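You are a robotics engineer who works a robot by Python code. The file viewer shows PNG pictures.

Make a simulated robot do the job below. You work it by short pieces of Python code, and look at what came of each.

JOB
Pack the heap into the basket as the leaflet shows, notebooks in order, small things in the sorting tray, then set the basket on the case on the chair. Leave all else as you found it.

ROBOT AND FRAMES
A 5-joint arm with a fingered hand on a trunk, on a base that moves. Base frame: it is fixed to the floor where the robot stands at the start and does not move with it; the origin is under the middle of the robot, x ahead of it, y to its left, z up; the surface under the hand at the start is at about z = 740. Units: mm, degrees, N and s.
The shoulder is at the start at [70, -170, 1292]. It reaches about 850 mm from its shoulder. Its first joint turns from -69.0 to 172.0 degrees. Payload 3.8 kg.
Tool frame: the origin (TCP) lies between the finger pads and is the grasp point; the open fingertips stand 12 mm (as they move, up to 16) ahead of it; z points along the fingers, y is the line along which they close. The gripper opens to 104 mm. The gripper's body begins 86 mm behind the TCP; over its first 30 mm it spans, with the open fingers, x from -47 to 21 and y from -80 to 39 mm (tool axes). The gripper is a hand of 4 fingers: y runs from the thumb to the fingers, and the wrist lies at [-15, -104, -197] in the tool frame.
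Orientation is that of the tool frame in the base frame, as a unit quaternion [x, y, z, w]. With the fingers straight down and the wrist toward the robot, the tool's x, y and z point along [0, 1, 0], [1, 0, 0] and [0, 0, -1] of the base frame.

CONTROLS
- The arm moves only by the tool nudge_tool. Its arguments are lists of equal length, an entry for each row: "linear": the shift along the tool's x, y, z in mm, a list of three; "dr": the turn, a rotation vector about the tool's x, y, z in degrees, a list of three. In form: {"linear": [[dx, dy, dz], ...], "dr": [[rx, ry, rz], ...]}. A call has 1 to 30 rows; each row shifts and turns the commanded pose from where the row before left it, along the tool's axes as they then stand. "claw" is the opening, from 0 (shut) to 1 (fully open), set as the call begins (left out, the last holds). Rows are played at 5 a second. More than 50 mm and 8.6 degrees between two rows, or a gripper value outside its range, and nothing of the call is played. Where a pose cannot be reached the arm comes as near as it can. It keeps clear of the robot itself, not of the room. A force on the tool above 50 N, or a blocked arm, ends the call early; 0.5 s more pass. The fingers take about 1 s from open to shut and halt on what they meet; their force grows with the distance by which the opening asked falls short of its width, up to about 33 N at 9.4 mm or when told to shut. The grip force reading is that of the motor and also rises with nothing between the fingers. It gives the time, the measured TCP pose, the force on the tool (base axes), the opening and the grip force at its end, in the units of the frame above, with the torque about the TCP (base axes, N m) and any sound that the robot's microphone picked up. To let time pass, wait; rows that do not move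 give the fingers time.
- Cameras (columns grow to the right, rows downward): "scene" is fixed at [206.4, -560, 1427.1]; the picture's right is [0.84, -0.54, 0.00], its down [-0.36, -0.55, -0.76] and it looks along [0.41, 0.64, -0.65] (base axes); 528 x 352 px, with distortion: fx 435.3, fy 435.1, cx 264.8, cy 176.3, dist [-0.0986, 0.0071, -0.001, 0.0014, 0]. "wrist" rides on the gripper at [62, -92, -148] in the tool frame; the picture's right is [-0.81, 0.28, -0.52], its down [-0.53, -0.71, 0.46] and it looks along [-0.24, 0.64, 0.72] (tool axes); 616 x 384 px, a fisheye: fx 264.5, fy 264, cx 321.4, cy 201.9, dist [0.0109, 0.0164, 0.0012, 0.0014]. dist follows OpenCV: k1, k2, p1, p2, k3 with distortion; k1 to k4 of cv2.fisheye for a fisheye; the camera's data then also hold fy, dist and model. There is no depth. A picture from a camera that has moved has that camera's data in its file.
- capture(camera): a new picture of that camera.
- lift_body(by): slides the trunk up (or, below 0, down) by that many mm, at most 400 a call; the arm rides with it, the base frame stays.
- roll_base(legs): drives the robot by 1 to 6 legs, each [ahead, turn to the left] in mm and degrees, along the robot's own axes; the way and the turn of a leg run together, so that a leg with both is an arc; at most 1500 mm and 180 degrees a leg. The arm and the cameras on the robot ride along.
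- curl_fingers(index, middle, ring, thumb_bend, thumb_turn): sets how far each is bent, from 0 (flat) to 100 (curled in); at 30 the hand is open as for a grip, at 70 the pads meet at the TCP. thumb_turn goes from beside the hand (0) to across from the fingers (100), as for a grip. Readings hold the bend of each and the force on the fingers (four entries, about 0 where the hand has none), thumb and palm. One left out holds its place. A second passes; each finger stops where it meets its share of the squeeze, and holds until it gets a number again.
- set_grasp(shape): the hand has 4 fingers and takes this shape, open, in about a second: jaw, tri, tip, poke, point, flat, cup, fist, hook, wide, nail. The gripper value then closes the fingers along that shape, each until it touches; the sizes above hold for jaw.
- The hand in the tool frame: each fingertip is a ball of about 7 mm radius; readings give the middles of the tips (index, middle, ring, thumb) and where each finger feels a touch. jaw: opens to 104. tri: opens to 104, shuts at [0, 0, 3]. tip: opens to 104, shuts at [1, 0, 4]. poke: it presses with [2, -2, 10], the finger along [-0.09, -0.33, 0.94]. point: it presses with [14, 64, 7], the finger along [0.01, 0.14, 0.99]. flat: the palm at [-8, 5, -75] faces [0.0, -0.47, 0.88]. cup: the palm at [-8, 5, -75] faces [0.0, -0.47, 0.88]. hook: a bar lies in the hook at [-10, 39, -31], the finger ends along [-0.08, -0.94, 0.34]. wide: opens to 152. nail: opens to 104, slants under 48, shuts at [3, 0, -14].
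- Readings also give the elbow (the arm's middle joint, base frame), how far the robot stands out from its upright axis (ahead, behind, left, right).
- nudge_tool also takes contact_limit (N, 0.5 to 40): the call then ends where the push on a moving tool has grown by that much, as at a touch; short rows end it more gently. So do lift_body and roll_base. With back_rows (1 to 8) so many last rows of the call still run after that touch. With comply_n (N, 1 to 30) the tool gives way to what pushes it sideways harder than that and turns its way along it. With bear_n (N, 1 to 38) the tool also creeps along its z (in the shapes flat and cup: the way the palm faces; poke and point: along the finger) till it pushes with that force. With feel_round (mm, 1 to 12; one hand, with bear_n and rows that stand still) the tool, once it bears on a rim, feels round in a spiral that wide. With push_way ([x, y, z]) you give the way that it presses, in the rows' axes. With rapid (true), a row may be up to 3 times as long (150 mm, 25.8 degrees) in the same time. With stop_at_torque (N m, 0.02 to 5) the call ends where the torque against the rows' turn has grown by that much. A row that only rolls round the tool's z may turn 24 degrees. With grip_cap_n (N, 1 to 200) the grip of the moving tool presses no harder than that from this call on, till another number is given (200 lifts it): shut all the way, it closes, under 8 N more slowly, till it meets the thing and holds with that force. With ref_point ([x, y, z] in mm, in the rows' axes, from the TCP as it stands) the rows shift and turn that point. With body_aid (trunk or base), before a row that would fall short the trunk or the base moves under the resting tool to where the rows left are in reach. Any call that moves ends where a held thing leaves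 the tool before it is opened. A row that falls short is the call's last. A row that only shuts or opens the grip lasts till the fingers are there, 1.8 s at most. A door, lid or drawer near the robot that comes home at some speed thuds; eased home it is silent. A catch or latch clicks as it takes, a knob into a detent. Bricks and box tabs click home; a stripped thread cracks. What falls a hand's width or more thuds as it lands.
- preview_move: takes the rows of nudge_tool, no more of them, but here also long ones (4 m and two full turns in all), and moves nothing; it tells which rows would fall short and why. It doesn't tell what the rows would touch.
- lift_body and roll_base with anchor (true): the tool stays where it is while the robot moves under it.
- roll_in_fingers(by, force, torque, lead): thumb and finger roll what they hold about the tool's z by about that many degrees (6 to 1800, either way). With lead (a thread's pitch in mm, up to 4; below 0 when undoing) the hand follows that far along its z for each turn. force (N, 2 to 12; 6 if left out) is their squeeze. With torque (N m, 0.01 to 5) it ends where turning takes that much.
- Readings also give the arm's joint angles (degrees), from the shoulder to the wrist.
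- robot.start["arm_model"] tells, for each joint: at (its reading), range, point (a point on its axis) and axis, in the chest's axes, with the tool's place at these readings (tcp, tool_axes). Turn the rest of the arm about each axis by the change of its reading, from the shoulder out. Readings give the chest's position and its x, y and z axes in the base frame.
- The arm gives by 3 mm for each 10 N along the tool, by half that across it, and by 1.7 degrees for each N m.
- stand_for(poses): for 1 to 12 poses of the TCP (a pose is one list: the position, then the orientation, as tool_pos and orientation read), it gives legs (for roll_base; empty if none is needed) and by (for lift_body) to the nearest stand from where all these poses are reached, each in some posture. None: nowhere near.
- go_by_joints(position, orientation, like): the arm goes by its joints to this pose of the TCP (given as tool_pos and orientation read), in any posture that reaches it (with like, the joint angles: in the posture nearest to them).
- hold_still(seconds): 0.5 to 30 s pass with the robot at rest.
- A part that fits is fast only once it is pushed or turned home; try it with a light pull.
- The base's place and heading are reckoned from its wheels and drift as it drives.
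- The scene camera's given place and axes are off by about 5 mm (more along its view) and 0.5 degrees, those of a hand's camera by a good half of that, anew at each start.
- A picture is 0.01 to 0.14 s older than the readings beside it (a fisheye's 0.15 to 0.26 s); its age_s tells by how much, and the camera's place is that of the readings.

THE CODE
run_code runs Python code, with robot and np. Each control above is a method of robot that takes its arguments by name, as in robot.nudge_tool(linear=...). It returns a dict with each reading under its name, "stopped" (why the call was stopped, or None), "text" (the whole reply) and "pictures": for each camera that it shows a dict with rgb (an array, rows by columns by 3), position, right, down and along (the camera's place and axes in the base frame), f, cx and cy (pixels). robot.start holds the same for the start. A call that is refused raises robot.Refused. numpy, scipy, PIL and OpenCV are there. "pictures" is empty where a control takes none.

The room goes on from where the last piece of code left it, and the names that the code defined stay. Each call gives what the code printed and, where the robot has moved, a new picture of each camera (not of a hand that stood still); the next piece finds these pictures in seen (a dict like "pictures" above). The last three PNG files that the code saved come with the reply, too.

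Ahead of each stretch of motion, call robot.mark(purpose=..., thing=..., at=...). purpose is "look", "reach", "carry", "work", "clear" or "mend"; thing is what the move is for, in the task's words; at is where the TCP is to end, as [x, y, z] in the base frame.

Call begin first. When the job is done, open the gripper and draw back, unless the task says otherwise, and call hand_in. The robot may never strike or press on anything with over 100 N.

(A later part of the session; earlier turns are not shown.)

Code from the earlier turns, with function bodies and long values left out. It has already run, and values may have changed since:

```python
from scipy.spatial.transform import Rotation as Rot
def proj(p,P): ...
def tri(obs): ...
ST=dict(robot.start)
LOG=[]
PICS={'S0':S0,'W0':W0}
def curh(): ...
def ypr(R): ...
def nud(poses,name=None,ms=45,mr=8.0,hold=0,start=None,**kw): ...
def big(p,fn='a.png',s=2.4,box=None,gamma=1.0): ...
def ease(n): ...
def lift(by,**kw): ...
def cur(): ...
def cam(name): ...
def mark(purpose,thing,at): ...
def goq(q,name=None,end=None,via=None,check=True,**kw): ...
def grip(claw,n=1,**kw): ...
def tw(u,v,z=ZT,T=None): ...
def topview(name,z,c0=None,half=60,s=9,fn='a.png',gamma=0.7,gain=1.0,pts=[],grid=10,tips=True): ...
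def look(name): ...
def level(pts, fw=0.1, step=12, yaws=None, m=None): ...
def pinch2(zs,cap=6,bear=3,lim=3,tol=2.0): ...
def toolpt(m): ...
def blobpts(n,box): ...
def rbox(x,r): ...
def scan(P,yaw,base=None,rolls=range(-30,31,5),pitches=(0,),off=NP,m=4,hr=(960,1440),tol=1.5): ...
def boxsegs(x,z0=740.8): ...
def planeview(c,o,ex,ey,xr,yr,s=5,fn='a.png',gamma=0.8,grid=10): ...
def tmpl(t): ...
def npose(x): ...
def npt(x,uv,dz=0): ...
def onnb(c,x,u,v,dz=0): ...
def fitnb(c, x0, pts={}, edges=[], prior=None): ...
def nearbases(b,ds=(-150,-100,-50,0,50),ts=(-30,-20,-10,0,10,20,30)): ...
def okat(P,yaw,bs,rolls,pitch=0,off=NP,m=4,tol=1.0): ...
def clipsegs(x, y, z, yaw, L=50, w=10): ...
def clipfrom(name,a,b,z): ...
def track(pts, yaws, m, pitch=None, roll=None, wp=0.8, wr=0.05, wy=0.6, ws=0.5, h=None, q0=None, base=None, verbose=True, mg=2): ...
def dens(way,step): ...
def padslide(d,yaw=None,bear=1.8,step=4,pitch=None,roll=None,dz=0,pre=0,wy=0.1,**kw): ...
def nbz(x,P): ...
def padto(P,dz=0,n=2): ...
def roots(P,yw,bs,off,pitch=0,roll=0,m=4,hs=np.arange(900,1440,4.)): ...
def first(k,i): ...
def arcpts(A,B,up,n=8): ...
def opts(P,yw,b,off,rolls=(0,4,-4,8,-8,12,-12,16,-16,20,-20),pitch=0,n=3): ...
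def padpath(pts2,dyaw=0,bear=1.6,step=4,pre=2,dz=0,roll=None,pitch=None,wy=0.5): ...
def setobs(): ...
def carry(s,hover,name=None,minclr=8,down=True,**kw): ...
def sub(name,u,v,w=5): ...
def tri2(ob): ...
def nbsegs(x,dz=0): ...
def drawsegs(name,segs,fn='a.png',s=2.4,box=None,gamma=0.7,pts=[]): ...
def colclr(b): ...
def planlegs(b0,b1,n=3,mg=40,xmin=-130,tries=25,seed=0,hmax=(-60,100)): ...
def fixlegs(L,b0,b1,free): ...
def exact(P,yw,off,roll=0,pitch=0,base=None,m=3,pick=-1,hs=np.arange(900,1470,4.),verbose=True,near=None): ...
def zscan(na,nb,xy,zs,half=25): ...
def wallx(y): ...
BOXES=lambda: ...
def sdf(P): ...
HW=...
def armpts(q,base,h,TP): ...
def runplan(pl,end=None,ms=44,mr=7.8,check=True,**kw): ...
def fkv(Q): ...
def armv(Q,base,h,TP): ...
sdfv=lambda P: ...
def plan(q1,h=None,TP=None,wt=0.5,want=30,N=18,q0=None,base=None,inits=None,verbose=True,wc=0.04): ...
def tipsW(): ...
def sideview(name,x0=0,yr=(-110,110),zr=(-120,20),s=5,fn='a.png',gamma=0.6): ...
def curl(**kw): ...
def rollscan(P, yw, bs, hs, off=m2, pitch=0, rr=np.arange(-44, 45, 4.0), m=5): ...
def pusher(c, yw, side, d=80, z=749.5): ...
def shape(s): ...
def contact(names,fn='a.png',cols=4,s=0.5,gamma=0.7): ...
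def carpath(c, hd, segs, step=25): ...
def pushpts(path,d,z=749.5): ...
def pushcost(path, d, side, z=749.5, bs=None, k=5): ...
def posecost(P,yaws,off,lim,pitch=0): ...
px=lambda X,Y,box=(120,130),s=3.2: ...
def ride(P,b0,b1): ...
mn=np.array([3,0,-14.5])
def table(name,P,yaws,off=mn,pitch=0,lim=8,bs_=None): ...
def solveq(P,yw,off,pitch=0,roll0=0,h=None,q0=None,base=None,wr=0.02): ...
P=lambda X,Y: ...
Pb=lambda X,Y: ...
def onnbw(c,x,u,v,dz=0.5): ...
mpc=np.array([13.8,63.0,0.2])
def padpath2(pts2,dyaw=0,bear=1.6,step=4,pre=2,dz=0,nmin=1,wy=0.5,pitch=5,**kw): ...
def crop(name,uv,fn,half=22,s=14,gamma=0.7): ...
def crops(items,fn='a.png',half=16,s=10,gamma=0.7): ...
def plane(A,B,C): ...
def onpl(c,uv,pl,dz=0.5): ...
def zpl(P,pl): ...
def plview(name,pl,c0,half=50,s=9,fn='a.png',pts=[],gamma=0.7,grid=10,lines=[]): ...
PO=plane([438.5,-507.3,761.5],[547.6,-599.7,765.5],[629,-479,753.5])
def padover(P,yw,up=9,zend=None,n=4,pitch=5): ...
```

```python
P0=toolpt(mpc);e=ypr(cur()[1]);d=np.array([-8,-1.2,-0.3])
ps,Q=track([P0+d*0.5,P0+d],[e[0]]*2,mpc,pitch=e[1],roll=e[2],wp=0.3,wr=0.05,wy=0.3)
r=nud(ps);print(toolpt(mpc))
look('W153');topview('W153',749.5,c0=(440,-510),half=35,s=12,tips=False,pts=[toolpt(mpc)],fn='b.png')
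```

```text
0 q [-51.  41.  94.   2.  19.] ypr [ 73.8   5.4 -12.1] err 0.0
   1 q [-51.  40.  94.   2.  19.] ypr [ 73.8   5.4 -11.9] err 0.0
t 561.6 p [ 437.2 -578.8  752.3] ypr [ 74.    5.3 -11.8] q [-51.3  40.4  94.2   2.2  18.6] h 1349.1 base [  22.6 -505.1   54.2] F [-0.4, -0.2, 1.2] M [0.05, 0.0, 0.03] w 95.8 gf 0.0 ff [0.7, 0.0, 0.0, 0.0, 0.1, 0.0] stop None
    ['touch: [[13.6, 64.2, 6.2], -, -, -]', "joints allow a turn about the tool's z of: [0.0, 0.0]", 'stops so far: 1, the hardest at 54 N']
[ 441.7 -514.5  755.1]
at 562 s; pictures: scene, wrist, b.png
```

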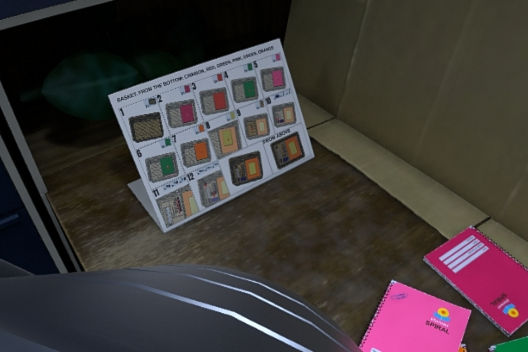

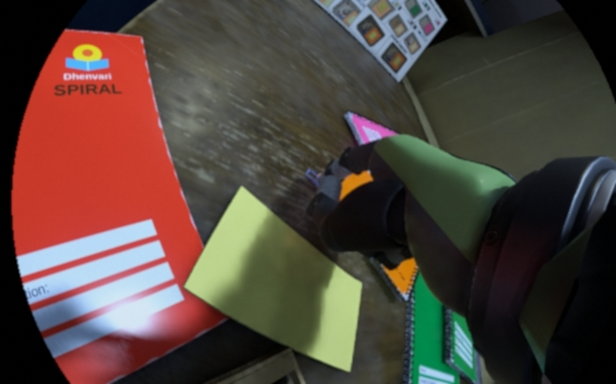

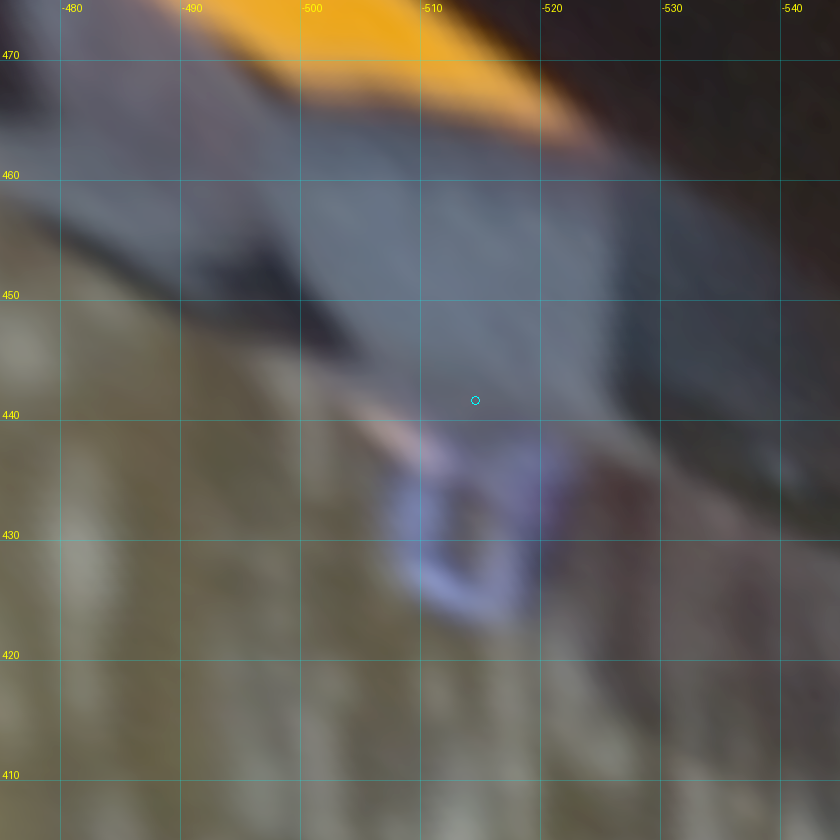

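```python
mark('reach','purple paper clip',[428,-513,745])
r=lift(16,contact_limit=5);r=lift(32)
r=shape('nail')
q,p,R=solveq(np.array([427,-513,785.]),77,mn,pitch=0)
r=goq(q,end=(p,R),claw=0.19)
look('W154');print(np.round(tipsW()[[0,3]],1))
topview('W154',761,c0=(435,-510),half=35,s=12)
print(tri([(cam('W154'),*proj(cam('W154'),[438,-507,761]))]*1+[(cam('W147'),64,252.6)]))
```

```text
t 563.8 p [ 437.1 -579.8  766.6] ypr [ 74.    5.2 -12.1] q [-51.   39.9  93.7   2.4  18. ] h 1367.5 base [  24.  -505.9   54.2] F [-0.1, 0.7, 0.1] M [-0.01, 0.01, 0.0] w 95.9 gf 0.3 ff [0.0, 0.1, 0.0, 0.1, 0.1, 0.0] stop None
    ['stops so far: 1, the hardest at 54 N']
t 564.8 p [ 437.4 -579.9  799.3] ypr [ 74.    5.2 -11.9] q [-51.1  40.   93.7   2.4  18.1] h 1398.8 base [  23.4 -506.4   54.2] F [0.3, -0.6, -0.7] M [-0.01, 0.03, 0.01] w 95.9 gf 0.1 ff [0.0, 0.1, 0.0, 0.0, 0.0, 0.0] stop None
    ['stops so far: 1, the hardest at 54 N']
t 565.7 p [ 437.6 -579.5  799.6] ypr [ 74.    5.2 -11.9] q [-51.1  40.1  93.8   2.3  18.2] h 1398.8 base [  23.3 -506.2   54.2] F [0.3, -0.1, -0.3] M [-0.01, -0.01, 0.0] w 99.1 gf 0.1 ff [0.1, 0.0, 0.1, 0.0, 0.0, 0.0] stop None
    ['stops so far: 1, the hardest at 54 N']
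solveq q [-40.  26.  95. -13.  -6.] ypr [ 77.    0.  -23.6] err 0.0 m 26
t 566.8 p [ 435.  -514.1  774.3] ypr [ 77.   -0.1 -23.3] q [-40.3  26.1  95.8 -13.7  -6.3] h 1398.7 base [  23.7 -506.5   54.2] F [-0.2, -0.4, -0.3] M [-0.02, 0.01, -0.01] w 41.2 gf 3.1 ff [0.0, 0.1, 0.1, 0.0, 0.1, 0.0] stop None
    ["joints allow a turn about the tool's z of: [0.0, 0.0]", 'stops so far: 1, the hardest at 54 N']
[[ 430.2 -497.2  788.2]
 [ 422.8 -531.9  788.4]]
tips [ 430.2 -497.2  788.2] [ 422.8 -531.9  788.4] mid [ 426.5 -514.6  788.3]
(array([ 438.5, -506.9,  760.6]), [array([-0. ,  0.1]), array([-0.1, -0.2])])
at 567 s; pictures: scene, wrist, a.png
```

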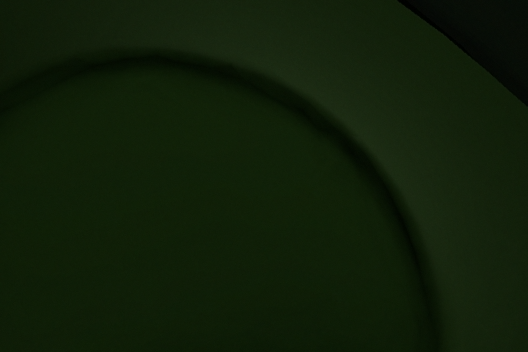

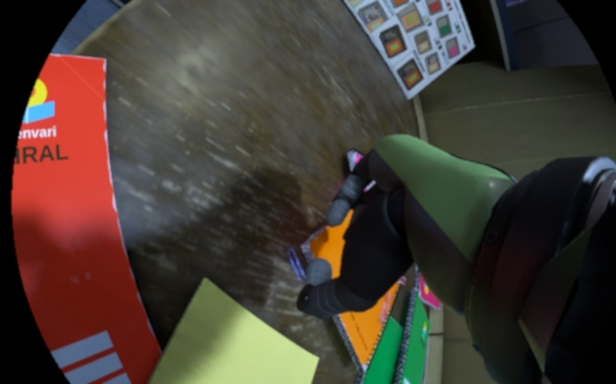

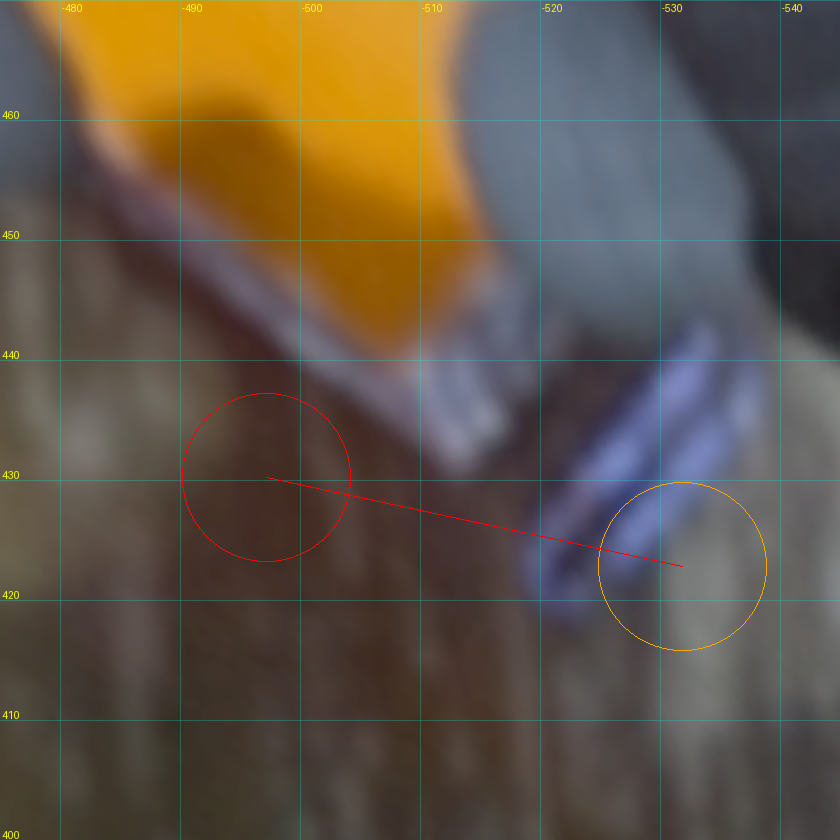

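```python
for i in range(178,246):
    r=LOG[i];e=ypr(Rot.from_quat(r['orientation']).as_matrix());t=np.array(r['fingertips']);R=Rot.from_quat(r['orientation']).as_matrix();z=(np.array(r['tool_pos'])+t@R.T)[[0,3],2]
    print(i,r['clock'],r['shape'],np.round(r['tool_pos']),np.round(e),'tipz',np.round(z,1),'w',r['gripper_width'],'gf',r['gripper_force'],'Fz',r['force'][2],'ff',[r['finger forces'][k] for k in (0,4)],'touch',[r.get('touch',[None]*4)[k] for k in (0,3)] if r.get('touch') else '')
topview('W154',741.5,c0=(450,-520),half=35,s=12);None
```

```text
6.  1. -1.] tipz [938.9 939.4] w 20.6 gf 0.0 Fz 0.2 ff [0.1, 0.0] touch 
181 254.9 nail [ 596. -618.  754.] [16.  1. -1.] tipz [768.5 769. ] w 20.6 gf 0.2 Fz 0.5 ff [0.0, 0.0] touch 
182 255.4 nail [ 596. -619.  754.] [16.  1. -1.] tipz [768.2 768.7] w 20.6 gf 0.1 Fz 0.2 ff [0.0, 0.0] touch 
183 256.1 nail [ 603. -616.  754.] [17.  2. -3.] tipz [767.5 767.9] w 20.6 gf 0.1 Fz 0.6 ff [0.0, 0.0] touch 
184 257.8 nail [ 603. -616.  742.] [16.  1. -3.] tipz [755.5 756. ] w 20.9 gf 0.0 Fz 1.7 ff [0.3, 0.8] touch [[6.9, 12.4, -7.1], [2.7, -18.8, -7.0]]
185 258.3 nail [ 602. -616.  741.] [16.  1. -3.] tipz [755.4 755.9] w 20.8 gf 0.0 Fz 2.7 ff [0.6, 1.9] touch [[5.0, 13.0, -6.5], [2.5, -18.5, -7.0]]
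186 259.2 nail [ 603. -616.  741.] [16.  1. -3.] tipz [755.4 755.1] w 21.6 gf 0.0 Fz 2.8 ff [1.2, 0.8] touch [[6.3, 13.2, -6.8], [1.7, -19.2, -7.5]]
187 260.5 nail [ 603. -616.  741.] [16.  2. -3.] tipz [755.  756.1] w 5.6 gf 4.7 Fz 4.7 ff [4.2, 4.2] touch [[5.3, 3.2, -8.7], [0.2, -9.1, -8.4]]
188 261.5 nail [ 603. -618.  754.] [17.  2. -3.] tipz [767.1 769.2] w 0.0 gf 4.9 Fz -0.2 ff [0.0, 0.1] touch 
189 262.0 nail [ 602. -617.  755.] [17.  2. -3.] tipz [768.3 769.9] w 0.0 gf 4.8 Fz 0.5 ff [0.0, 0.0] touch 
190 262.9 nail [ 606. -617.  752.] [ 18.   1. -13.] tipz [765.2 764.6] w 21.1 gf 0.0 Fz 0.0 ff [0.0, 0.0] touch 
191 263.4 nail [ 606. -618.  752.] [ 18.   1. -13.] tipz [765.1 765.7] w 21.4 gf 0.0 Fz 0.0 ff [0.1, 0.0] touch 
192 264.9 nail [ 608. -617.  742.] [ 18.   1. -13.] tipz [755.8 755.7] w 21.3 gf 0.1 Fz 1.3 ff [1.6, 0.0] touch [[6.8, 13.9, -7.0], None]
193 265.4 nail [ 608. -617.  742.] [ 18.   1. -13.] tipz [755.7 755.6] w 21.3 gf 0.1 Fz 5.8 ff [4.0, 1.0] touch [[6.1, 13.7, -7.1], [8.0, -12.8, -8.0]]
194 266.9 nail [ 608. -616.  741.] [ 18.   1. -13.] tipz [754.1 755.2] w 5.5 gf 7.5 Fz 4.6 ff [8.1, 7.2] touch [[4.3, 3.8, -8.3], [4.1, -7.2, -7.9]]
195 268.2 nail [ 606. -618.  745.] [ 18.   1. -13.] tipz [757. 759.] w 0.0 gf 7.2 Fz 1.2 ff [0.1, 0.0] touch 
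196 268.7 nail [ 606. -618.  745.] [ 18.   1. -13.] tipz [757.8 759.2] w 0.0 gf 7.8 Fz -0.4 ff [0.0, 0.0] touch 
197 269.4 nail [ 609. -617.  745.] [ 18.   1. -13.] tipz [757.7 758.9] w 0.0 gf 8.4 Fz 0.0 ff [0.0, 0.0] touch 
198 270.5 nail [ 610. -616.  744.] [ 19.   1. -13.] tipz [757.3 757.9] w 0.0 gf 8.4 Fz 1.0 ff [0.0, 0.0] touch 
199 273.6 nail [ 564. -736.  742.] [-26.   1.  16.] tipz [757.5 757.6] w 0.0 gf 8.0 Fz -0.5 ff [0.1, 0.0] touch 
200 274.1 nail [ 564. -736.  742.] [-26.   1.  16.] tipz [757.4 757.5] w 0.0 gf 8.5 Fz -0.3 ff [0.0, 0.0] touch 
201 276.9 nail [ 608. -617.  750.] [27.  1. -9.] tipz [763.6 764.2] w 0.0 gf 8.3 Fz -0.3 ff [0.1, 0.1] touch 
202 277.4 nail [ 605. -618.  751.] [27.  1. -9.] tipz [764.9 765.5] w 0.0 gf 8.1 Fz 0.2 ff [0.0, 0.0] touch 
203 278.7 nail [ 607. -618.  742.] [27.  1. -9.] tipz [755.2 755.8] w 0.0 gf 7.8 Fz 1.6 ff [0.0, 0.0] touch 
204 279.3 nail [ 607. -618.  742.] [27.  1. -9.] tipz [755.2 755.8] w 0.0 gf 7.6 Fz 2.5 ff [0.1, 0.0] touch 
205 281.2 nail [ 587. -665.  740.] [8. 1. 2.] tipz [754.8 755.2] w 0.0 gf 8.6 Fz -0.7 ff [0.0, 0.0] touch 
206 282.3 nail [ 587. -665.  773.] [8. 1. 2.] tipz [787.3 787.7] w 0.0 gf 8.0 Fz 0.1 ff [0.1, 0.1] touch 
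207 283.2 tip [ 587. -665.  773.] [8. 1. 2.] tipz [770.6 770.1] w 89.5 gf 0.0 Fz -0.3 ff [0.0, 0.0] touch 
208 286.7 tip [ 589. -625.  769.] [29. -2. -7.] tipz [765.2 767.4] w 27.2 gf 2.9 Fz 0.0 ff [0.0, 0.1] touch 
209 287.2 tip [ 589. -625.  769.] [29. -2. -7.] tipz [765.8 768.2] w 21.0 gf 0.1 Fz 0.7 ff [0.0, 0.1] touch 
210 287.7 tip [ 589. -625.  769.] [29. -2. -7.] tipz [764.2 766.5] w 20.2 gf 0.0 Fz 0.9 ff [0.1, 0.1] touch 
211 289.1 tip [ 589. -626.  762.] [29. -2. -7.] tipz [757.5 759. ] w 20.2 gf 0.0 Fz 3.4 ff [1.8, 0.0] touch [[3.1, 19.0, 12.1], None]
212 289.6 tip [ 588. -626.  762.] [29. -2. -7.] tipz [757.7 759.3] w 21.2 gf 0.1 Fz 0.4 ff [0.0, 0.0] touch 
213 291.2 tip [ 574. -658.  762.] [15. -2. -0.] tipz [756.8 759. ] w 18.1 gf 0.1 Fz 4.0 ff [3.5, 0.1] touch [[3.1, 20.3, 12.8], None]
214 293.3 tip [ 574. -660.  895.] [16. -2. -0.] tipz [889.6 892.1] w 21.8 gf 0.1 Fz -0.5 ff [0.0, 0.0] touch 
215 296.1 tip [ 604. -615.  773.] [-58.   2.   0.] tipz [769.2 769. ] w 39.7 gf 0.1 Fz 0.1 ff [0.1, 0.0] touch 
216 296.6 tip [ 604. -615.  773.] [-58.   2.   0.] tipz [769.4 769. ] w 39.7 gf 0.0 Fz 0.3 ff [0.0, 0.0] touch 
217 297.1 tip [ 603. -616.  773.] [-58.   2.   0.] tipz [769.5 769.1] w 39.7 gf 0.1 Fz 0.1 ff [0.0, 0.1] touch 
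218 298.7 tip [ 603. -615.  761.] [-58.   2.   0.] tipz [757.3 756.2] w 41.8 gf 0.1 Fz 3.5 ff [0.0, 3.1] touch [None, [3.3, -30.8, 12.4]]
219 299.4 tip [ 603. -615.  761.] [-58.   2.   0.] tipz [757.7 756.6] w 41.8 gf 0.1 Fz 4.8 ff [0.1, 4.5] touch [None, [3.8, -32.0, 12.3]]
220 300.7 tip [ 605. -613.  761.] [-58.   1.  -4.] tipz [756.9 757.2] w 42.6 gf 0.1 Fz 1.9 ff [0.1, 1.4] touch [None, [5.3, -33.7, 11.8]]
221 301.2 tip [ 603. -614.  761.] [-58.   1.  -4.] tipz [756.8 757.8] w 43.2 gf 0.0 Fz 0.8 ff [0.0, 0.1] touch 
222 302.8 tip [ 604. -613.  760.] [-58.   1.  -4.] tipz [756.7 757.1] w 40.7 gf 0.0 Fz 6.7 ff [0.0, 6.9] touch [None, [3.1, -30.7, 12.4]]
223 303.6 tip [ 604. -615.  770.] [-58.   1.  -4.] tipz [766.  766.6] w 42.4 gf 0.0 Fz -0.4 ff [0.0, 0.1] touch 
224 304.5 tip [ 604. -614.  771.] [-58.   0.  -3.] tipz [767.  768.2] w 42.3 gf 0.0 Fz 0.2 ff [0.0, 0.0] touch 
225 305.5 tip [ 605. -616.  805.] [-58.   0.  -3.] tipz [801.2 802.6] w 42.3 gf 0.1 Fz -0.1 ff [0.0, 0.0] touch 
226 306.2 tip [ 600. -615.  771.] [-58.  -1.   1.] tipz [766.1 768.5] w 42.3 gf 0.1 Fz 0.2 ff [0.0, 0.2] touch 
227 306.7 tip [ 600. -615.  771.] [-58.  -0.   1.] tipz [766.6 768.8] w 42.3 gf 0.1 Fz 0.2 ff [0.1, 0.1] touch 
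228 307.4 tip [ 604. -614.  768.] [-58.  -0.   2.] tipz [762.9 765.1] w 42.3 gf 0.0 Fz 0.5 ff [0.1, 0.0] touch 
229 308.8 tip [ 605. -614.  759.] [-58.  -0.   2.] tipz [754.8 756.5] w 42.3 gf 0.0 Fz 0.2 ff [0.1, 0.1] touch 
230 309.3 tip [ 605. -614.  759.] [-58.  -0.   2.] tipz [754.8 756.5] w 42.3 gf 0.0 Fz 0.2 ff [0.5, 0.0] touch [[2.9, 29.1, 12.1], None]
231 310.1 tip [ 603. -616.  760.] [-58.  -0.   2.] tipz [755.6 757.4] w 42.4 gf 0.0 Fz 0.3 ff [0.1, 0.0] touch 
232 311.4 tip [ 603. -616.  759.] [-58.  -0.   1.] tipz [755.5 757. ] w 39.6 gf 0.0 Fz 5.1 ff [4.5, 0.0] touch [[2.8, 28.8, 12.3], None]
233 313.3 tip [ 601. -614.  759.] [-58.  -0.   1.] tipz [754.3 754.6] w 0.0 gf 4.8 Fz 5.0 ff [0.0, 6.5] touch [None, [1.5, -9.0, 11.1]]
234 314.3 tip [ 601. -617.  791.] [-58.  -0.   1.] tipz [786.7 788.3] w 0.0 gf 5.3 Fz 0.3 ff [0.1, 0.1] touch 
235 315.9 point [ 602. -617.  790.] [-58.  -0.   1.] tipz [791.4 817.9] w 0.0 gf 0.1 Fz 0.2 ff [0.0, 0.0] touch 
236 316.4 point [ 602. -618.  790.] [-58.  -0.   1.] tipz [790.5 817.9] w 96.0 gf 0.0 Fz -0.5 ff [0.0, 0.0] touch 
237 318.2 point [ 514. -578.  788.] [-20.   3.   0.] tipz [792. 817.] w 96.0 gf 0.1 Fz 0.4 ff [0.0, 0.1] touch 
238 319.2 point [ 514. -577.  763.] [-20.   3.   0.] tipz [766.7 791.7] w 96.0 gf 0.1 Fz 0.2 ff [0.1, 0.0] touch 
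239 319.7 point [ 514. -578.  763.] [-20.   3.   0.] tipz [766.7 791.7] w 96.0 gf 0.2 Fz -0.1 ff [0.0, 0.0] touch 
240 321.1 point [ 514. -578.  750.] [-20.   3.   0.] tipz [753.5 779.2] w 96.0 gf 0.0 Fz 0.2 ff [0.8, 0.0] touch [[13.4, 62.0, 6.6], None]
241 321.6 point [ 514. -578.  750.] [-20.   3.   0.] tipz [753.4 779.1] w 96.0 gf 0.1 Fz 1.4 ff [1.0, 0.0] touch [[13.8, 61.9, 6.2], None]
242 324.2 point [ 548. -564.  752.] [-22.   3.  -2.] tipz [754.2 779.8] w 96.0 gf 0.1 Fz 0.8 ff [1.3, 0.0] touch [[16.8, 66.3, 5.6], None]
243 324.7 point [ 548. -564.  752.] [-22.   3.  -2.] tipz [754.7 779.7] w 96.0 gf 0.1 Fz 1.6 ff [1.2, 0.0] touch [[17.1, 66.0, 5.2], None]
244 326.2 point [ 553. -584.  754.] [-23.   4.  -3.] tipz [756.3 781.6] w 96.0 gf 0.0 Fz -0.2 ff [0.0, 0.0] touch 
245 327.4 point [ 554. -584.  751.] [-23.   4.  -3.] tipz [754.2 779.4] w 96.0 gf 0.1 Fz 0.0 ff [0.8, 0.1] touch [[14.8, 62.6, 5.4], None]
tips [ 430.2 -497.2  788.2] [ 422.8 -531.9  788.4] mid [ 426.5 -514.6  788.3]
at 567 s; pictures: a.png
```

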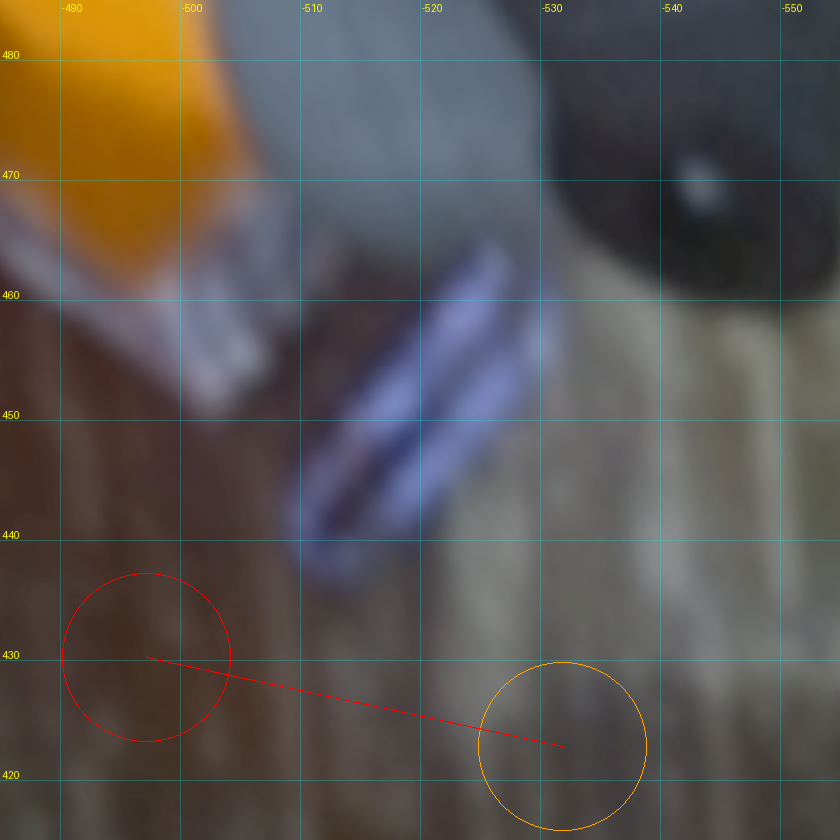

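```python
mark('reach','large pink paper clip',[555,-565,760])
r=lift(15) if toolpt(mn)[2]<790 else None
r=shape('point')
q,p,R=solveq(np.array([599.5,-518.5,776.]),42,mpc,pitch=5)
r=goq(q,end=(p,R));print(toolpt(mpc))
look('W155');plview('W155',PO,(590,-520),half=45,s=9,pts=[toolpt(mpc)])
```

```text
t 568.3 p [ 435.3 -515.   789.9] ypr [ 77.   -0.1 -23.3] q [-40.4  26.3  96.1 -13.9  -6. ] h 1411.8 base [  23.8 -505.3   54.2] F [0.3, 0.0, -0.3] M [-0.01, 0.0, -0.01] w 19.6 gf 0.1 ff [0.0, 0.0, 0.1, 0.1, 0.0, 0.1] stop None
    ['stops so far: 1, the hardest at 54 N']
t 569.9 p [ 435.4 -514.9  790.1] ypr [ 77.   -0.1 -23.3] q [-40.4  26.3  96.1 -13.9  -6. ] h 1411.7 base [  23.7 -505.2   54.2] F [-0.3, -0.3, 0.9] M [0.01, 0.03, 0.0] w 0.1 gf 0.0 ff [0.0, 0.1, 0.0, 0.1, 0.1, 0.0] stop None
    ['stops so far: 1, the hardest at 54 N']
solveq q [-31.  38.  75.  -8.  40.] ypr [42.   5.  -7.2] err 0.0 m 35
t 571.7 p [ 559.7 -567.4  773.4] ypr [42.1  5.1 -7.1] q [-30.6  37.4  75.2  -8.2  39.9] h 1411.7 base [  23.6 -505.1   54.2] F [-0.3, -0.1, -0.2] M [0.02, -0.01, -0.01] w 0.1 gf 0.0 ff [0.1, 0.1, 0.0, 0.0, 0.1, 0.0] stop None
    ["joints allow a turn about the tool's z of: [0.0, 0.0]", 'stops so far: 1, the hardest at 54 N']
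[ 597.2 -515.1  777. ]
at 572 s; pictures: scene, wrist, a.png
```

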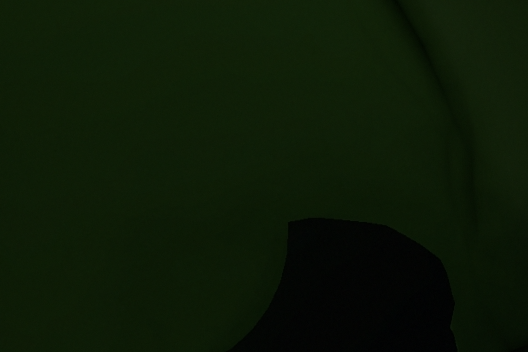

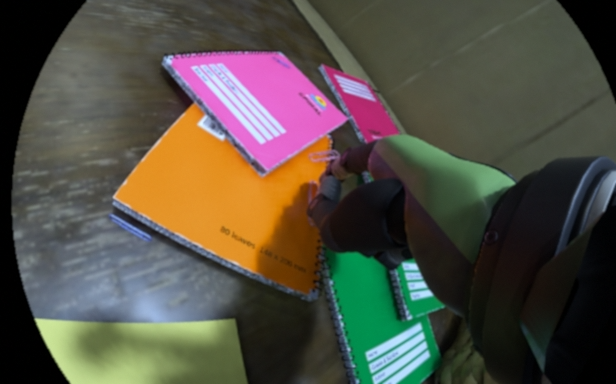

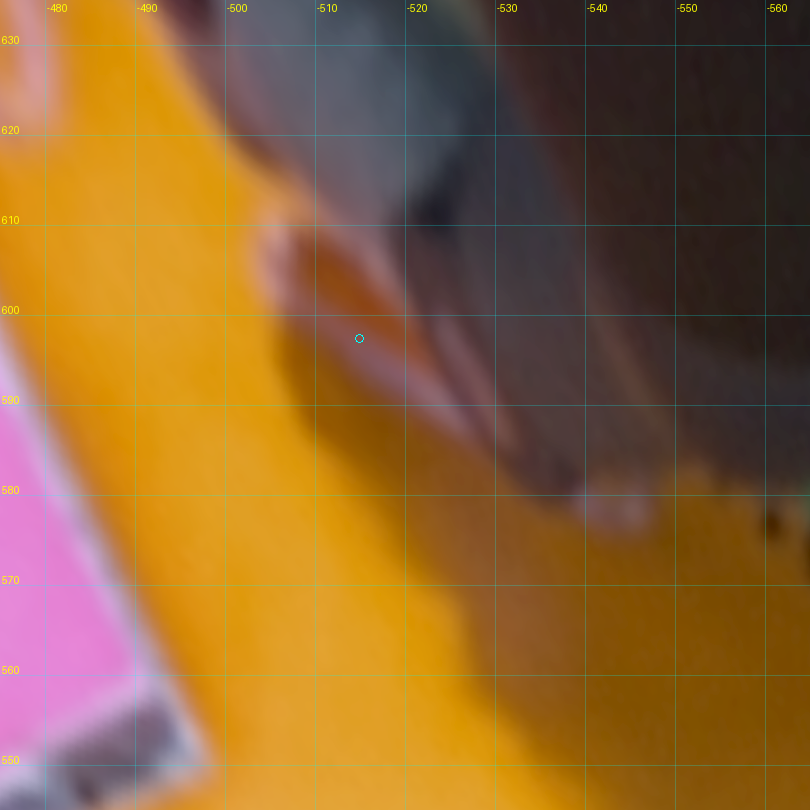

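```python
def padgo(P,n=1,yw=None,pitch=5):
    P0=toolpt(mpc);e=ypr(cur()[1]);P=np.array(P,float);yw=e[0] if yw is None else yw;t=np.arange(1,n+1)/n
    ps,Q=track(P0+(P-P0)*t[:,None],e[0]+(yw-e[0])*t,mpc,pitch=pitch,roll=e[2],wp=0.5,wr=0.05,wy=0.4,verbose=False);r=nud(ps);print(toolpt(mpc));return r
r=padgo([599.5,-518.3,770])
r=lift(-10,contact_limit=1.2);print(toolpt(mpc),ST['finger forces'])
mark('work','large pink paper clip',[500,-620,760])
r=padpath2([[570,-538],[541,-562]],dyaw=-4,dz=1,step=6,pre=1)
look('W156');big(PICS['W156'],'b.png',s=5,box=(220,120,420,300),gamma=0.7)
topview('W156',toolpt(mpc)[2]-6.5,c0=(535,-575),half=45,s=9,tips=False,pts=[toolpt(mpc)]);None
```

```text
t 572.8 p [ 560.8 -572.1  766.2] ypr [41.7  4.7 -7.8] q [-29.6  36.6  73.2  -7.8  38.9] h 1411.7 base [  23.9 -505.1   54.2] F [-0.4, -0.6, 0.0] M [0.02, 0.03, -0.01] w 0.1 gf 0.1 ff [0.0, 0.0, 0.0, 0.1, 0.1, 0.0] stop None
    ["joints allow a turn about the tool's z of: [0.0, 0.0]", 'stops so far: 1, the hardest at 54 N']
[ 598.7 -520.   769.3]
t 574.1 p [ 563.4 -571.3  762. ] ypr [41.6  4.7 -7.7] q [-29.8  37.   73.7  -8.1  39.3] h 1405.2 base [  24.3 -504.8   54.2] F [-0.7, 0.4, 0.2] M [0.0, -0.03, 0.0] w 96.0 gf 0.0 ff [0.5, 0.1, 0.1, 0.1, 0.0, 0.0] stop the force on the tool changed by as much as was asked; the commanded pose is now the measured one
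    ['touch: [[13.8, 61.8, 5.6], -, -, -]', 'stops so far: 1, the hardest at 54 N', 'stopped: the force on the tool changed by as much as was asked; the commanded pose is now the measured one']
[ 601.5 -519.3  765.2] [0.5, 0.1, 0.1, 0.1, 0.0, 0.0]
   0 q [-31.  37.  74.  -7.  40.] ypr [41.3  4.8 -6.6] err 0.0
   3 q [-33.  37.  74.  -4.  44.] ypr [40.4  5.  -3.5] err 0.0
   6 q [-36.  38.  74.  -1.  47.] ypr [39.4  5.1 -0.4] err 0.0
   9 q [-38.  38.  74.   3.  50.] ypr [38.5  5.   2.6] err 0.0
   12 q [-40.  38.  73.   6.  53.] ypr [37.6  4.9  5.6] err 0.0
t 577.6 p [ 501.9 -610.2  753.2] ypr [37.7  5.8  5.5] q [-38.1  36.7  70.4   8.1  51.6] h 1403.9 base [  22.8 -504.8   54.2] F [1.4, 0.5, 4.9] M [0.23, -0.19, -0.03] w 0.0 gf 0.1 ff [4.9, 0.0, 0.0, 0.1, 0.0, 0.1] stop None
    ['touch: [[13.5, 61.6, 4.9], -, -, -]', "joints allow a turn about the tool's z of: [0.0, 0.0]", 'stops so far: 1, the hardest at 54 N']
[ 543.  -561.1  760.7]
at 578 s; pictures: scene, wrist, b.png, a.png
```

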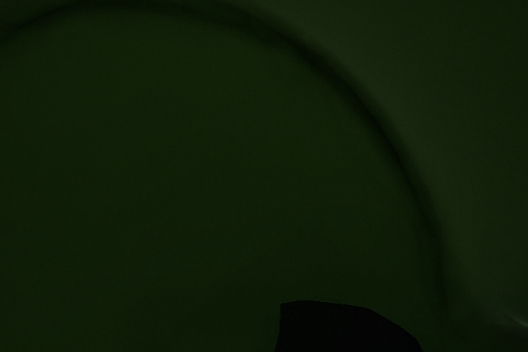

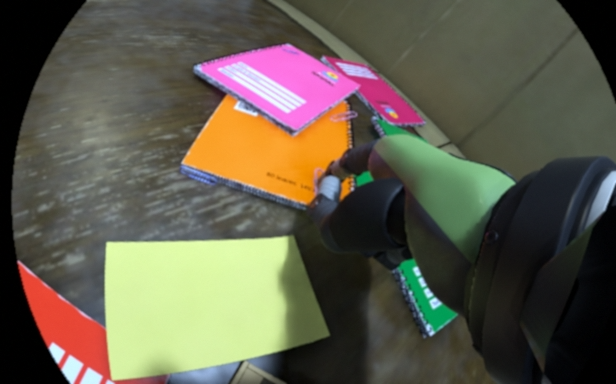

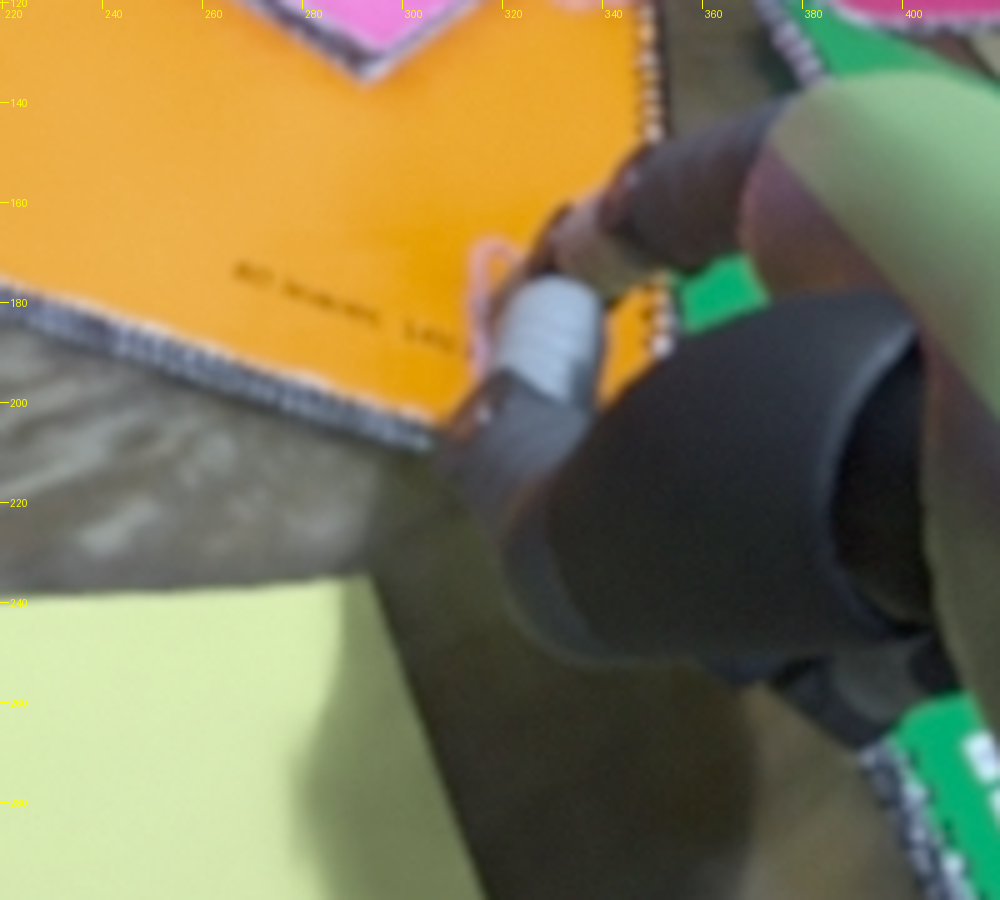

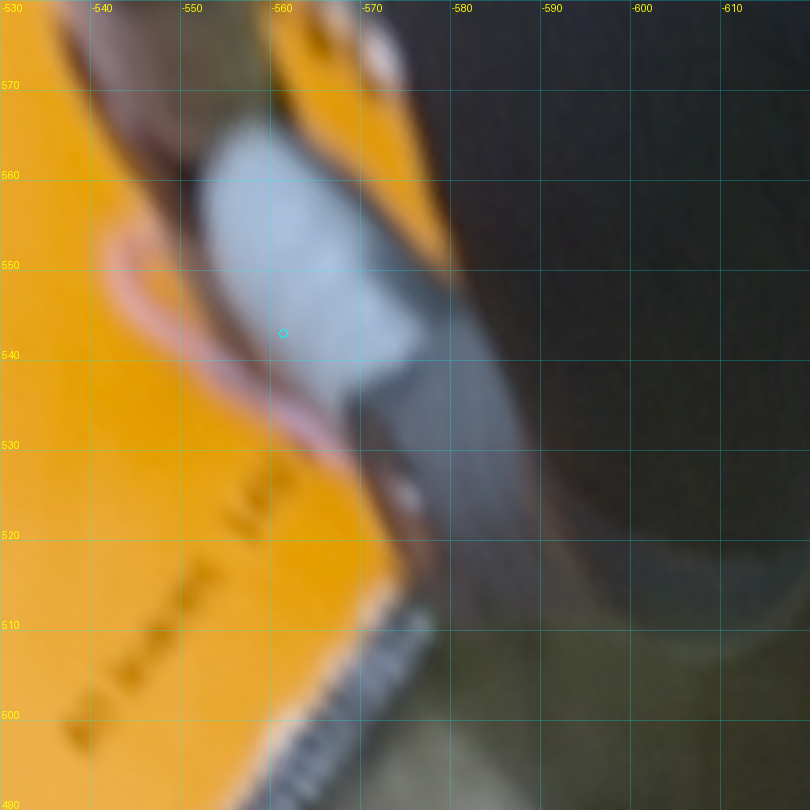

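```python
P0=toolpt(mpc);e=ypr(cur()[1]);d=np.array([-9.5,-10.5,0.6])
ps,Q=track([P0+d*[0.3,0.3,1],P0+d*[0.65,0.65,1],P0+d],[e[0]]*3,mpc,pitch=e[1],roll=e[2],wp=0.3,wr=0.05,wy=0.3)
r=nud(ps);print(toolpt(mpc))
mark('reach','large pink paper clip',[519,-591,748])
r=lift(14,contact_limit=6);r=lift(26)
look('W157');plview('W157',PO,(525,-580),half=45,s=9,pts=[toolpt(mpc)])
for yw in (-45,-38,-30,-20):
    for ro in (-8,0,8): exact([519,-591,763],yw,mn,roll=ro,hs=np.arange(1100,1484,4.))
```

```text
0 q [-39.  37.  70.   9.  52.] ypr [37.7  5.8  6.1] err 0.0
   2 q [-40.  37.  70.  11.  53.] ypr [37.7  5.6  7.1] err 0.0
t 579.1 p [ 491.4 -621.7  754.2] ypr [37.9  5.3  6.7] q [-39.8  37.   70.   10.5  52.7] h 1403.9 base [  22.7 -504.9   54.2] F [1.1, 0.9, 3.6] M [0.16, -0.17, 0.0] w 95.9 gf 0.0 ff [4.1, 0.0, 0.1, 0.0, 0.0, 0.0] stop None
    ['touch: [[12.8, 59.9, 4.8], -, -, -]', "joints allow a turn about the tool's z of: [0.0, 0.0]", 'stops so far: 1, the hardest at 54 N']
[ 532.3 -572.4  761.4]
t 580.6 p [ 490.2 -623.6  767.2] ypr [37.5  5.3  6.7] q [-40.   36.9  70.1  10.2  52.8] h 1420.3 base [  24.  -505.7   54.2] F [0.4, 1.2, 0.0] M [-0.02, 0.02, 0.02] w 0.0 gf 0.0 ff [0.0, 0.1, 0.0, 0.1, 0.1, 0.0] stop None
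    ['stops so far: 1, the hardest at 54 N']
t 581.8 p [ 488.7 -621.9  794.4] ypr [37.5  5.3  6.7] q [-39.9  36.9  70.1  10.2  52.8] h 1446.0 base [  23.8 -505.6   54.2] F [-0.2, -0.1, -0.2] M [0.0, -0.01, -0.02] w 0.0 gf 0.0 ff [0.0, 0.0, 0.0, 0.0, 0.0, 0.0] stop None
    ['stops so far: 1, the hardest at 54 N']
  yaw -45 roll -8 pitch 0 h 1308 m 22 q [-25.  36. 102. -93. 107.]
  yaw -45 roll 0 pitch 0 h 1292 m 27 q [-31.  39. 108. -88. 117.]
  yaw -45 roll 8 pitch 0 h 1262 m 27 q [-39.  45. 116. -85. 129.]
  yaw -38 roll -8 pitch 0 h 1295 m 24 q [-29.  38. 106. -91. 104.]
  yaw -38 roll 0 pitch 0 h 1282 m 30 q [-35.  42. 111. -85. 114.]
  yaw -38 roll 8 pitch 0 h 1252 m 23 q [-43.  49. 118. -81. 128.]
  yaw -30 roll -8 pitch 0 h 1282 m 28 q [-33.  41. 110. -87. 102.]
  yaw -30 roll 0 pitch 0 h 1271 m 27 q [-39.  46. 114. -80. 112.]
  yaw -30 roll 8 pitch 0 h 1238 m 17 q [-49.  57. 121. -76. 130.]
  yaw -20 roll -8 pitch 0 h 1268 m 28 q [-38.  46. 114. -82.  99.]
  yaw -20 roll 0 pitch 0 h 1256 m 21 q [-45.  53. 117. -74. 112.]
at 582 s; pictures: scene, wrist, a.png
```

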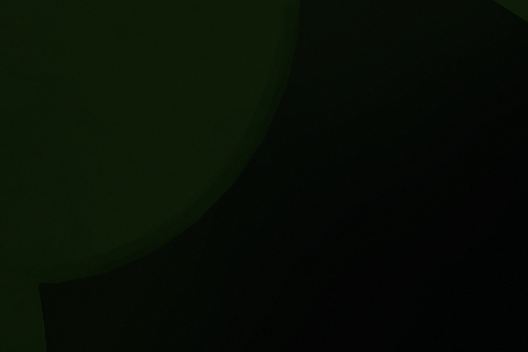

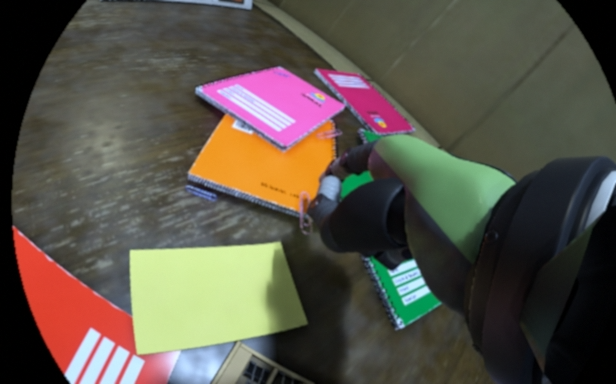

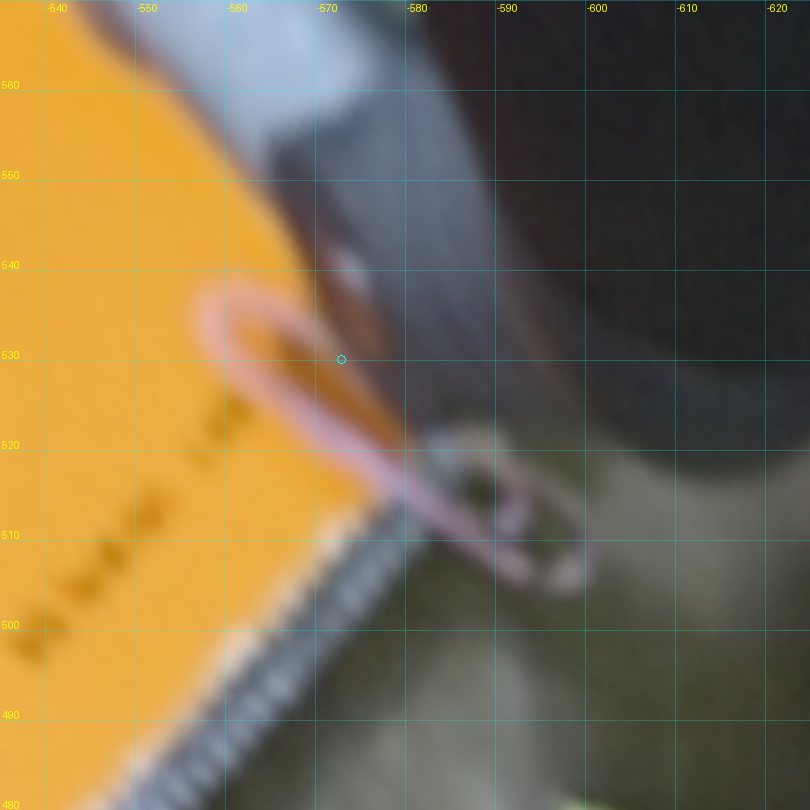

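```python
r=shape('nail')
o=exact([511,-593,764],-37,mn,roll=-3,hs=np.arange(1100,1484,4.))
dz=curh()-o['h']
pl=plan(o['q'],inits=[(0,0,0,0,0)],TP=HW*[1,0.4,1])
r=runplan(pl,end=(o['p']+[0,0,dz],o['R']),claw=0.22)
r=lift(-(dz-24))
look('W158');print(np.round(tipsW()[[0,3]],1))
plview('W158',PO,(515,-588),half=35,s=12,pts=list(tipsW()[[0,3]]))
```

```text
t 583.2 p [ 488.6 -621.9  794.2] ypr [37.5  5.3  6.7] q [-39.9  36.8  70.   10.2  52.7] h 1446.0 base [  23.3 -505.3   54.2] F [-0.2, 0.2, 0.3] M [-0.04, 0.0, 0.03] w 93.6 gf 0.1 ff [0.0, 0.0, 0.1, 0.1, 0.0, 0.2] stop None
    ['stops so far: 1, the hardest at 54 N']
  yaw -37 roll -3 pitch 0 h 1283 m 27 q [-35.  41. 112. -88. 111.]
plan h 1446 clear 14 (ends 5 131) arm 120 tilt 8.4 margin 26.1 cost [32] [(489, -622, 793, 37), (516, -604, 808, 32), (539, -590, 824, 26), (555, -581, 840, 18), (563, -577, 856, 8), (562, -578, 870, -1), (551, -582, 884, -13), (533, -589, 898, -25), (509, -596, 913, -36)]
rows 13
t 587.6 p [ 508.9 -596.   911.7] ypr [-36.9   0.   -3.2] q [-34.5  41.1 111.4 -87.5 111. ] h 1446.0 base [  23.3 -505.5   54.2] F [-1.0, -0.2, -0.2] M [-0.02, -0.04, -0.01] w 22.5 gf 0.1 ff [0.0, 0.0, 0.1, 0.0, 0.0, 0.1] stop None
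    ["joints allow a turn about the tool's z of: [0.0, 0.0]", 'stops so far: 1, the hardest at 54 N']
t 589.7 p [ 509.7 -595.9  773.3] ypr [-36.9  -0.1  -3.1] q [-34.4  41.  111.2 -87.4 110.7] h 1307.2 base [  23.4 -505.7   54.2] F [0.8, -0.4, 0.4] M [0.01, -0.05, 0.02] w 22.5 gf 0.0 ff [0.0, 0.0, 0.0, 0.1, 0.0, 0.1] stop None
    ['stops so far: 1, the hardest at 54 N']
[[ 527.1 -604.9  787.1]
 [ 496.5 -583.   787.8]]
at 590 s; pictures: scene, wrist, a.png
```

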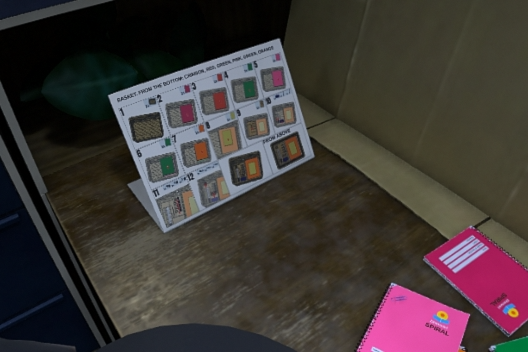

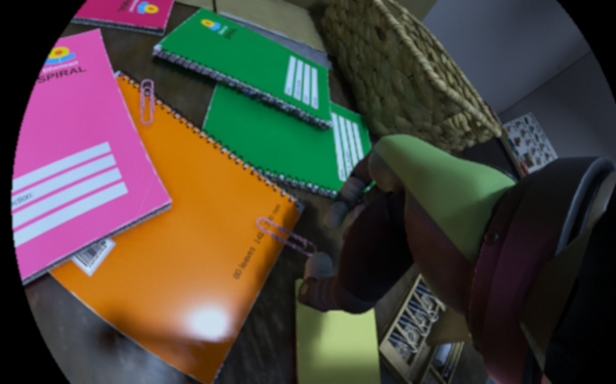

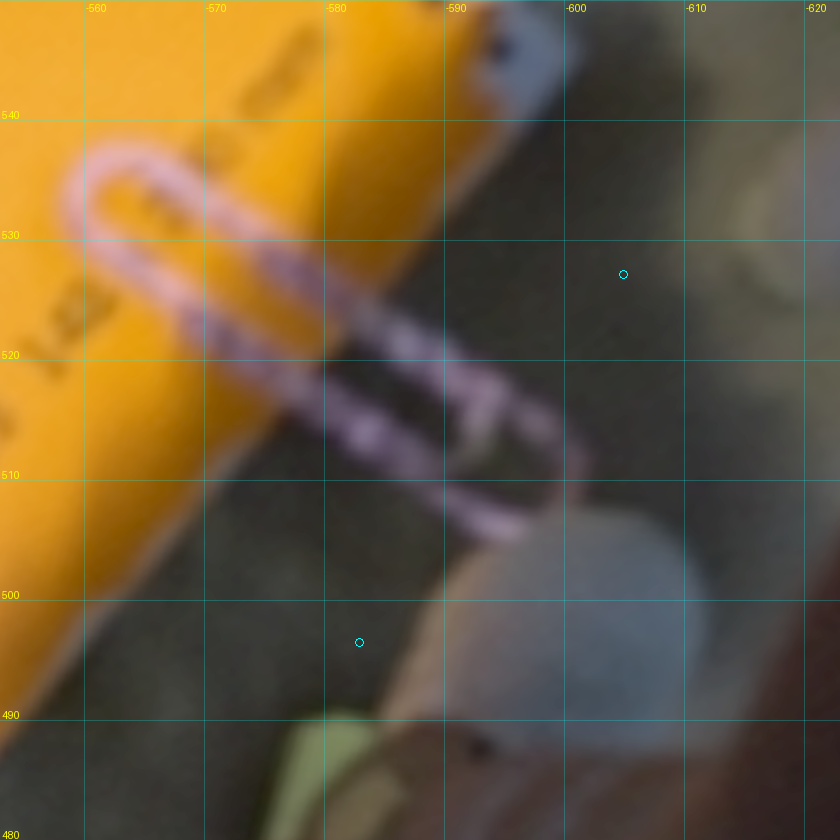

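```python
r=lift(-24.5,contact_limit=2);print(np.round(tipsW()[[0,3]],1))
r=grip(0,n=3,grip_cap_n=5)
mark('carry','large pink paper clip',np.r_[tw(127,84)[:2],745])
r=lift(70)
look('W159');print(ST['finger forces'],ST['gripper_width'],ST['fingertips'])
big(PICS['W159'],'a.png',s=6,box=(240,170,420,330),gamma=0.6)
```

```text
t 592.2 p [ 509.7 -597.4  748.4] ypr [-36.9  -0.2  -3.3] q [-34.3  41.  111.  -87.2 110.7] h 1283.1 base [  23.9 -504.6   54.2] F [-0.1, 1.3, 0.0] M [0.02, 0.01, -0.01] w 22.5 gf 0.0 ff [0.1, 0.0, 0.0, 0.1, 0.0, 0.0] stop None
    ['stops so far: 1, the hardest at 54 N']
[[ 526.9 -606.3  762.6]
 [ 496.3 -584.3  763.2]]
t 593.9 p [ 509.8 -597.3  748.5] ypr [-36.9  -0.2  -3.2] q [-34.3  41.  111.  -87.2 110.7] h 1283.2 base [  24.  -504.6   54.2] F [-0.2, -0.8, 0.4] M [0.02, -0.02, 0.0] w 0.0 gf 5.3 ff [0.1, 0.1, 0.1, 0.0, 0.1, 0.0] stop None
    ['mean force: [-0.2, -0.15, 0.0]', "joints allow a turn about the tool's z of: [0.0, 0.0]", 'stops so far: 1, the hardest at 54 N']
t 595.2 p [ 509.9 -597.6  818.1] ypr [-36.9  -0.2  -3.2] q [-34.3  40.9 110.9 -87.2 110.7] h 1354.4 base [  23.3 -505.8   54.2] F [-0.1, -0.1, 0.3] M [-0.02, -0.02, -0.01] w 0.0 gf 5.1 ff [0.1, 0.1, 0.0, 0.0, 0.0, 0.0] stop None
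    ['stops so far: 1, the hardest at 54 N']
[0.0, 0.1, 0.0, 0.0, 0.0, 0.1] 0.0 [[5.6, 2.5, -13.5], [-8.6, -3.0, -57.0], [-25.1, -5.3, -63.3], [3.0, -8.0, -15.3]]
at 596 s; pictures: scene, wrist, a.png
```

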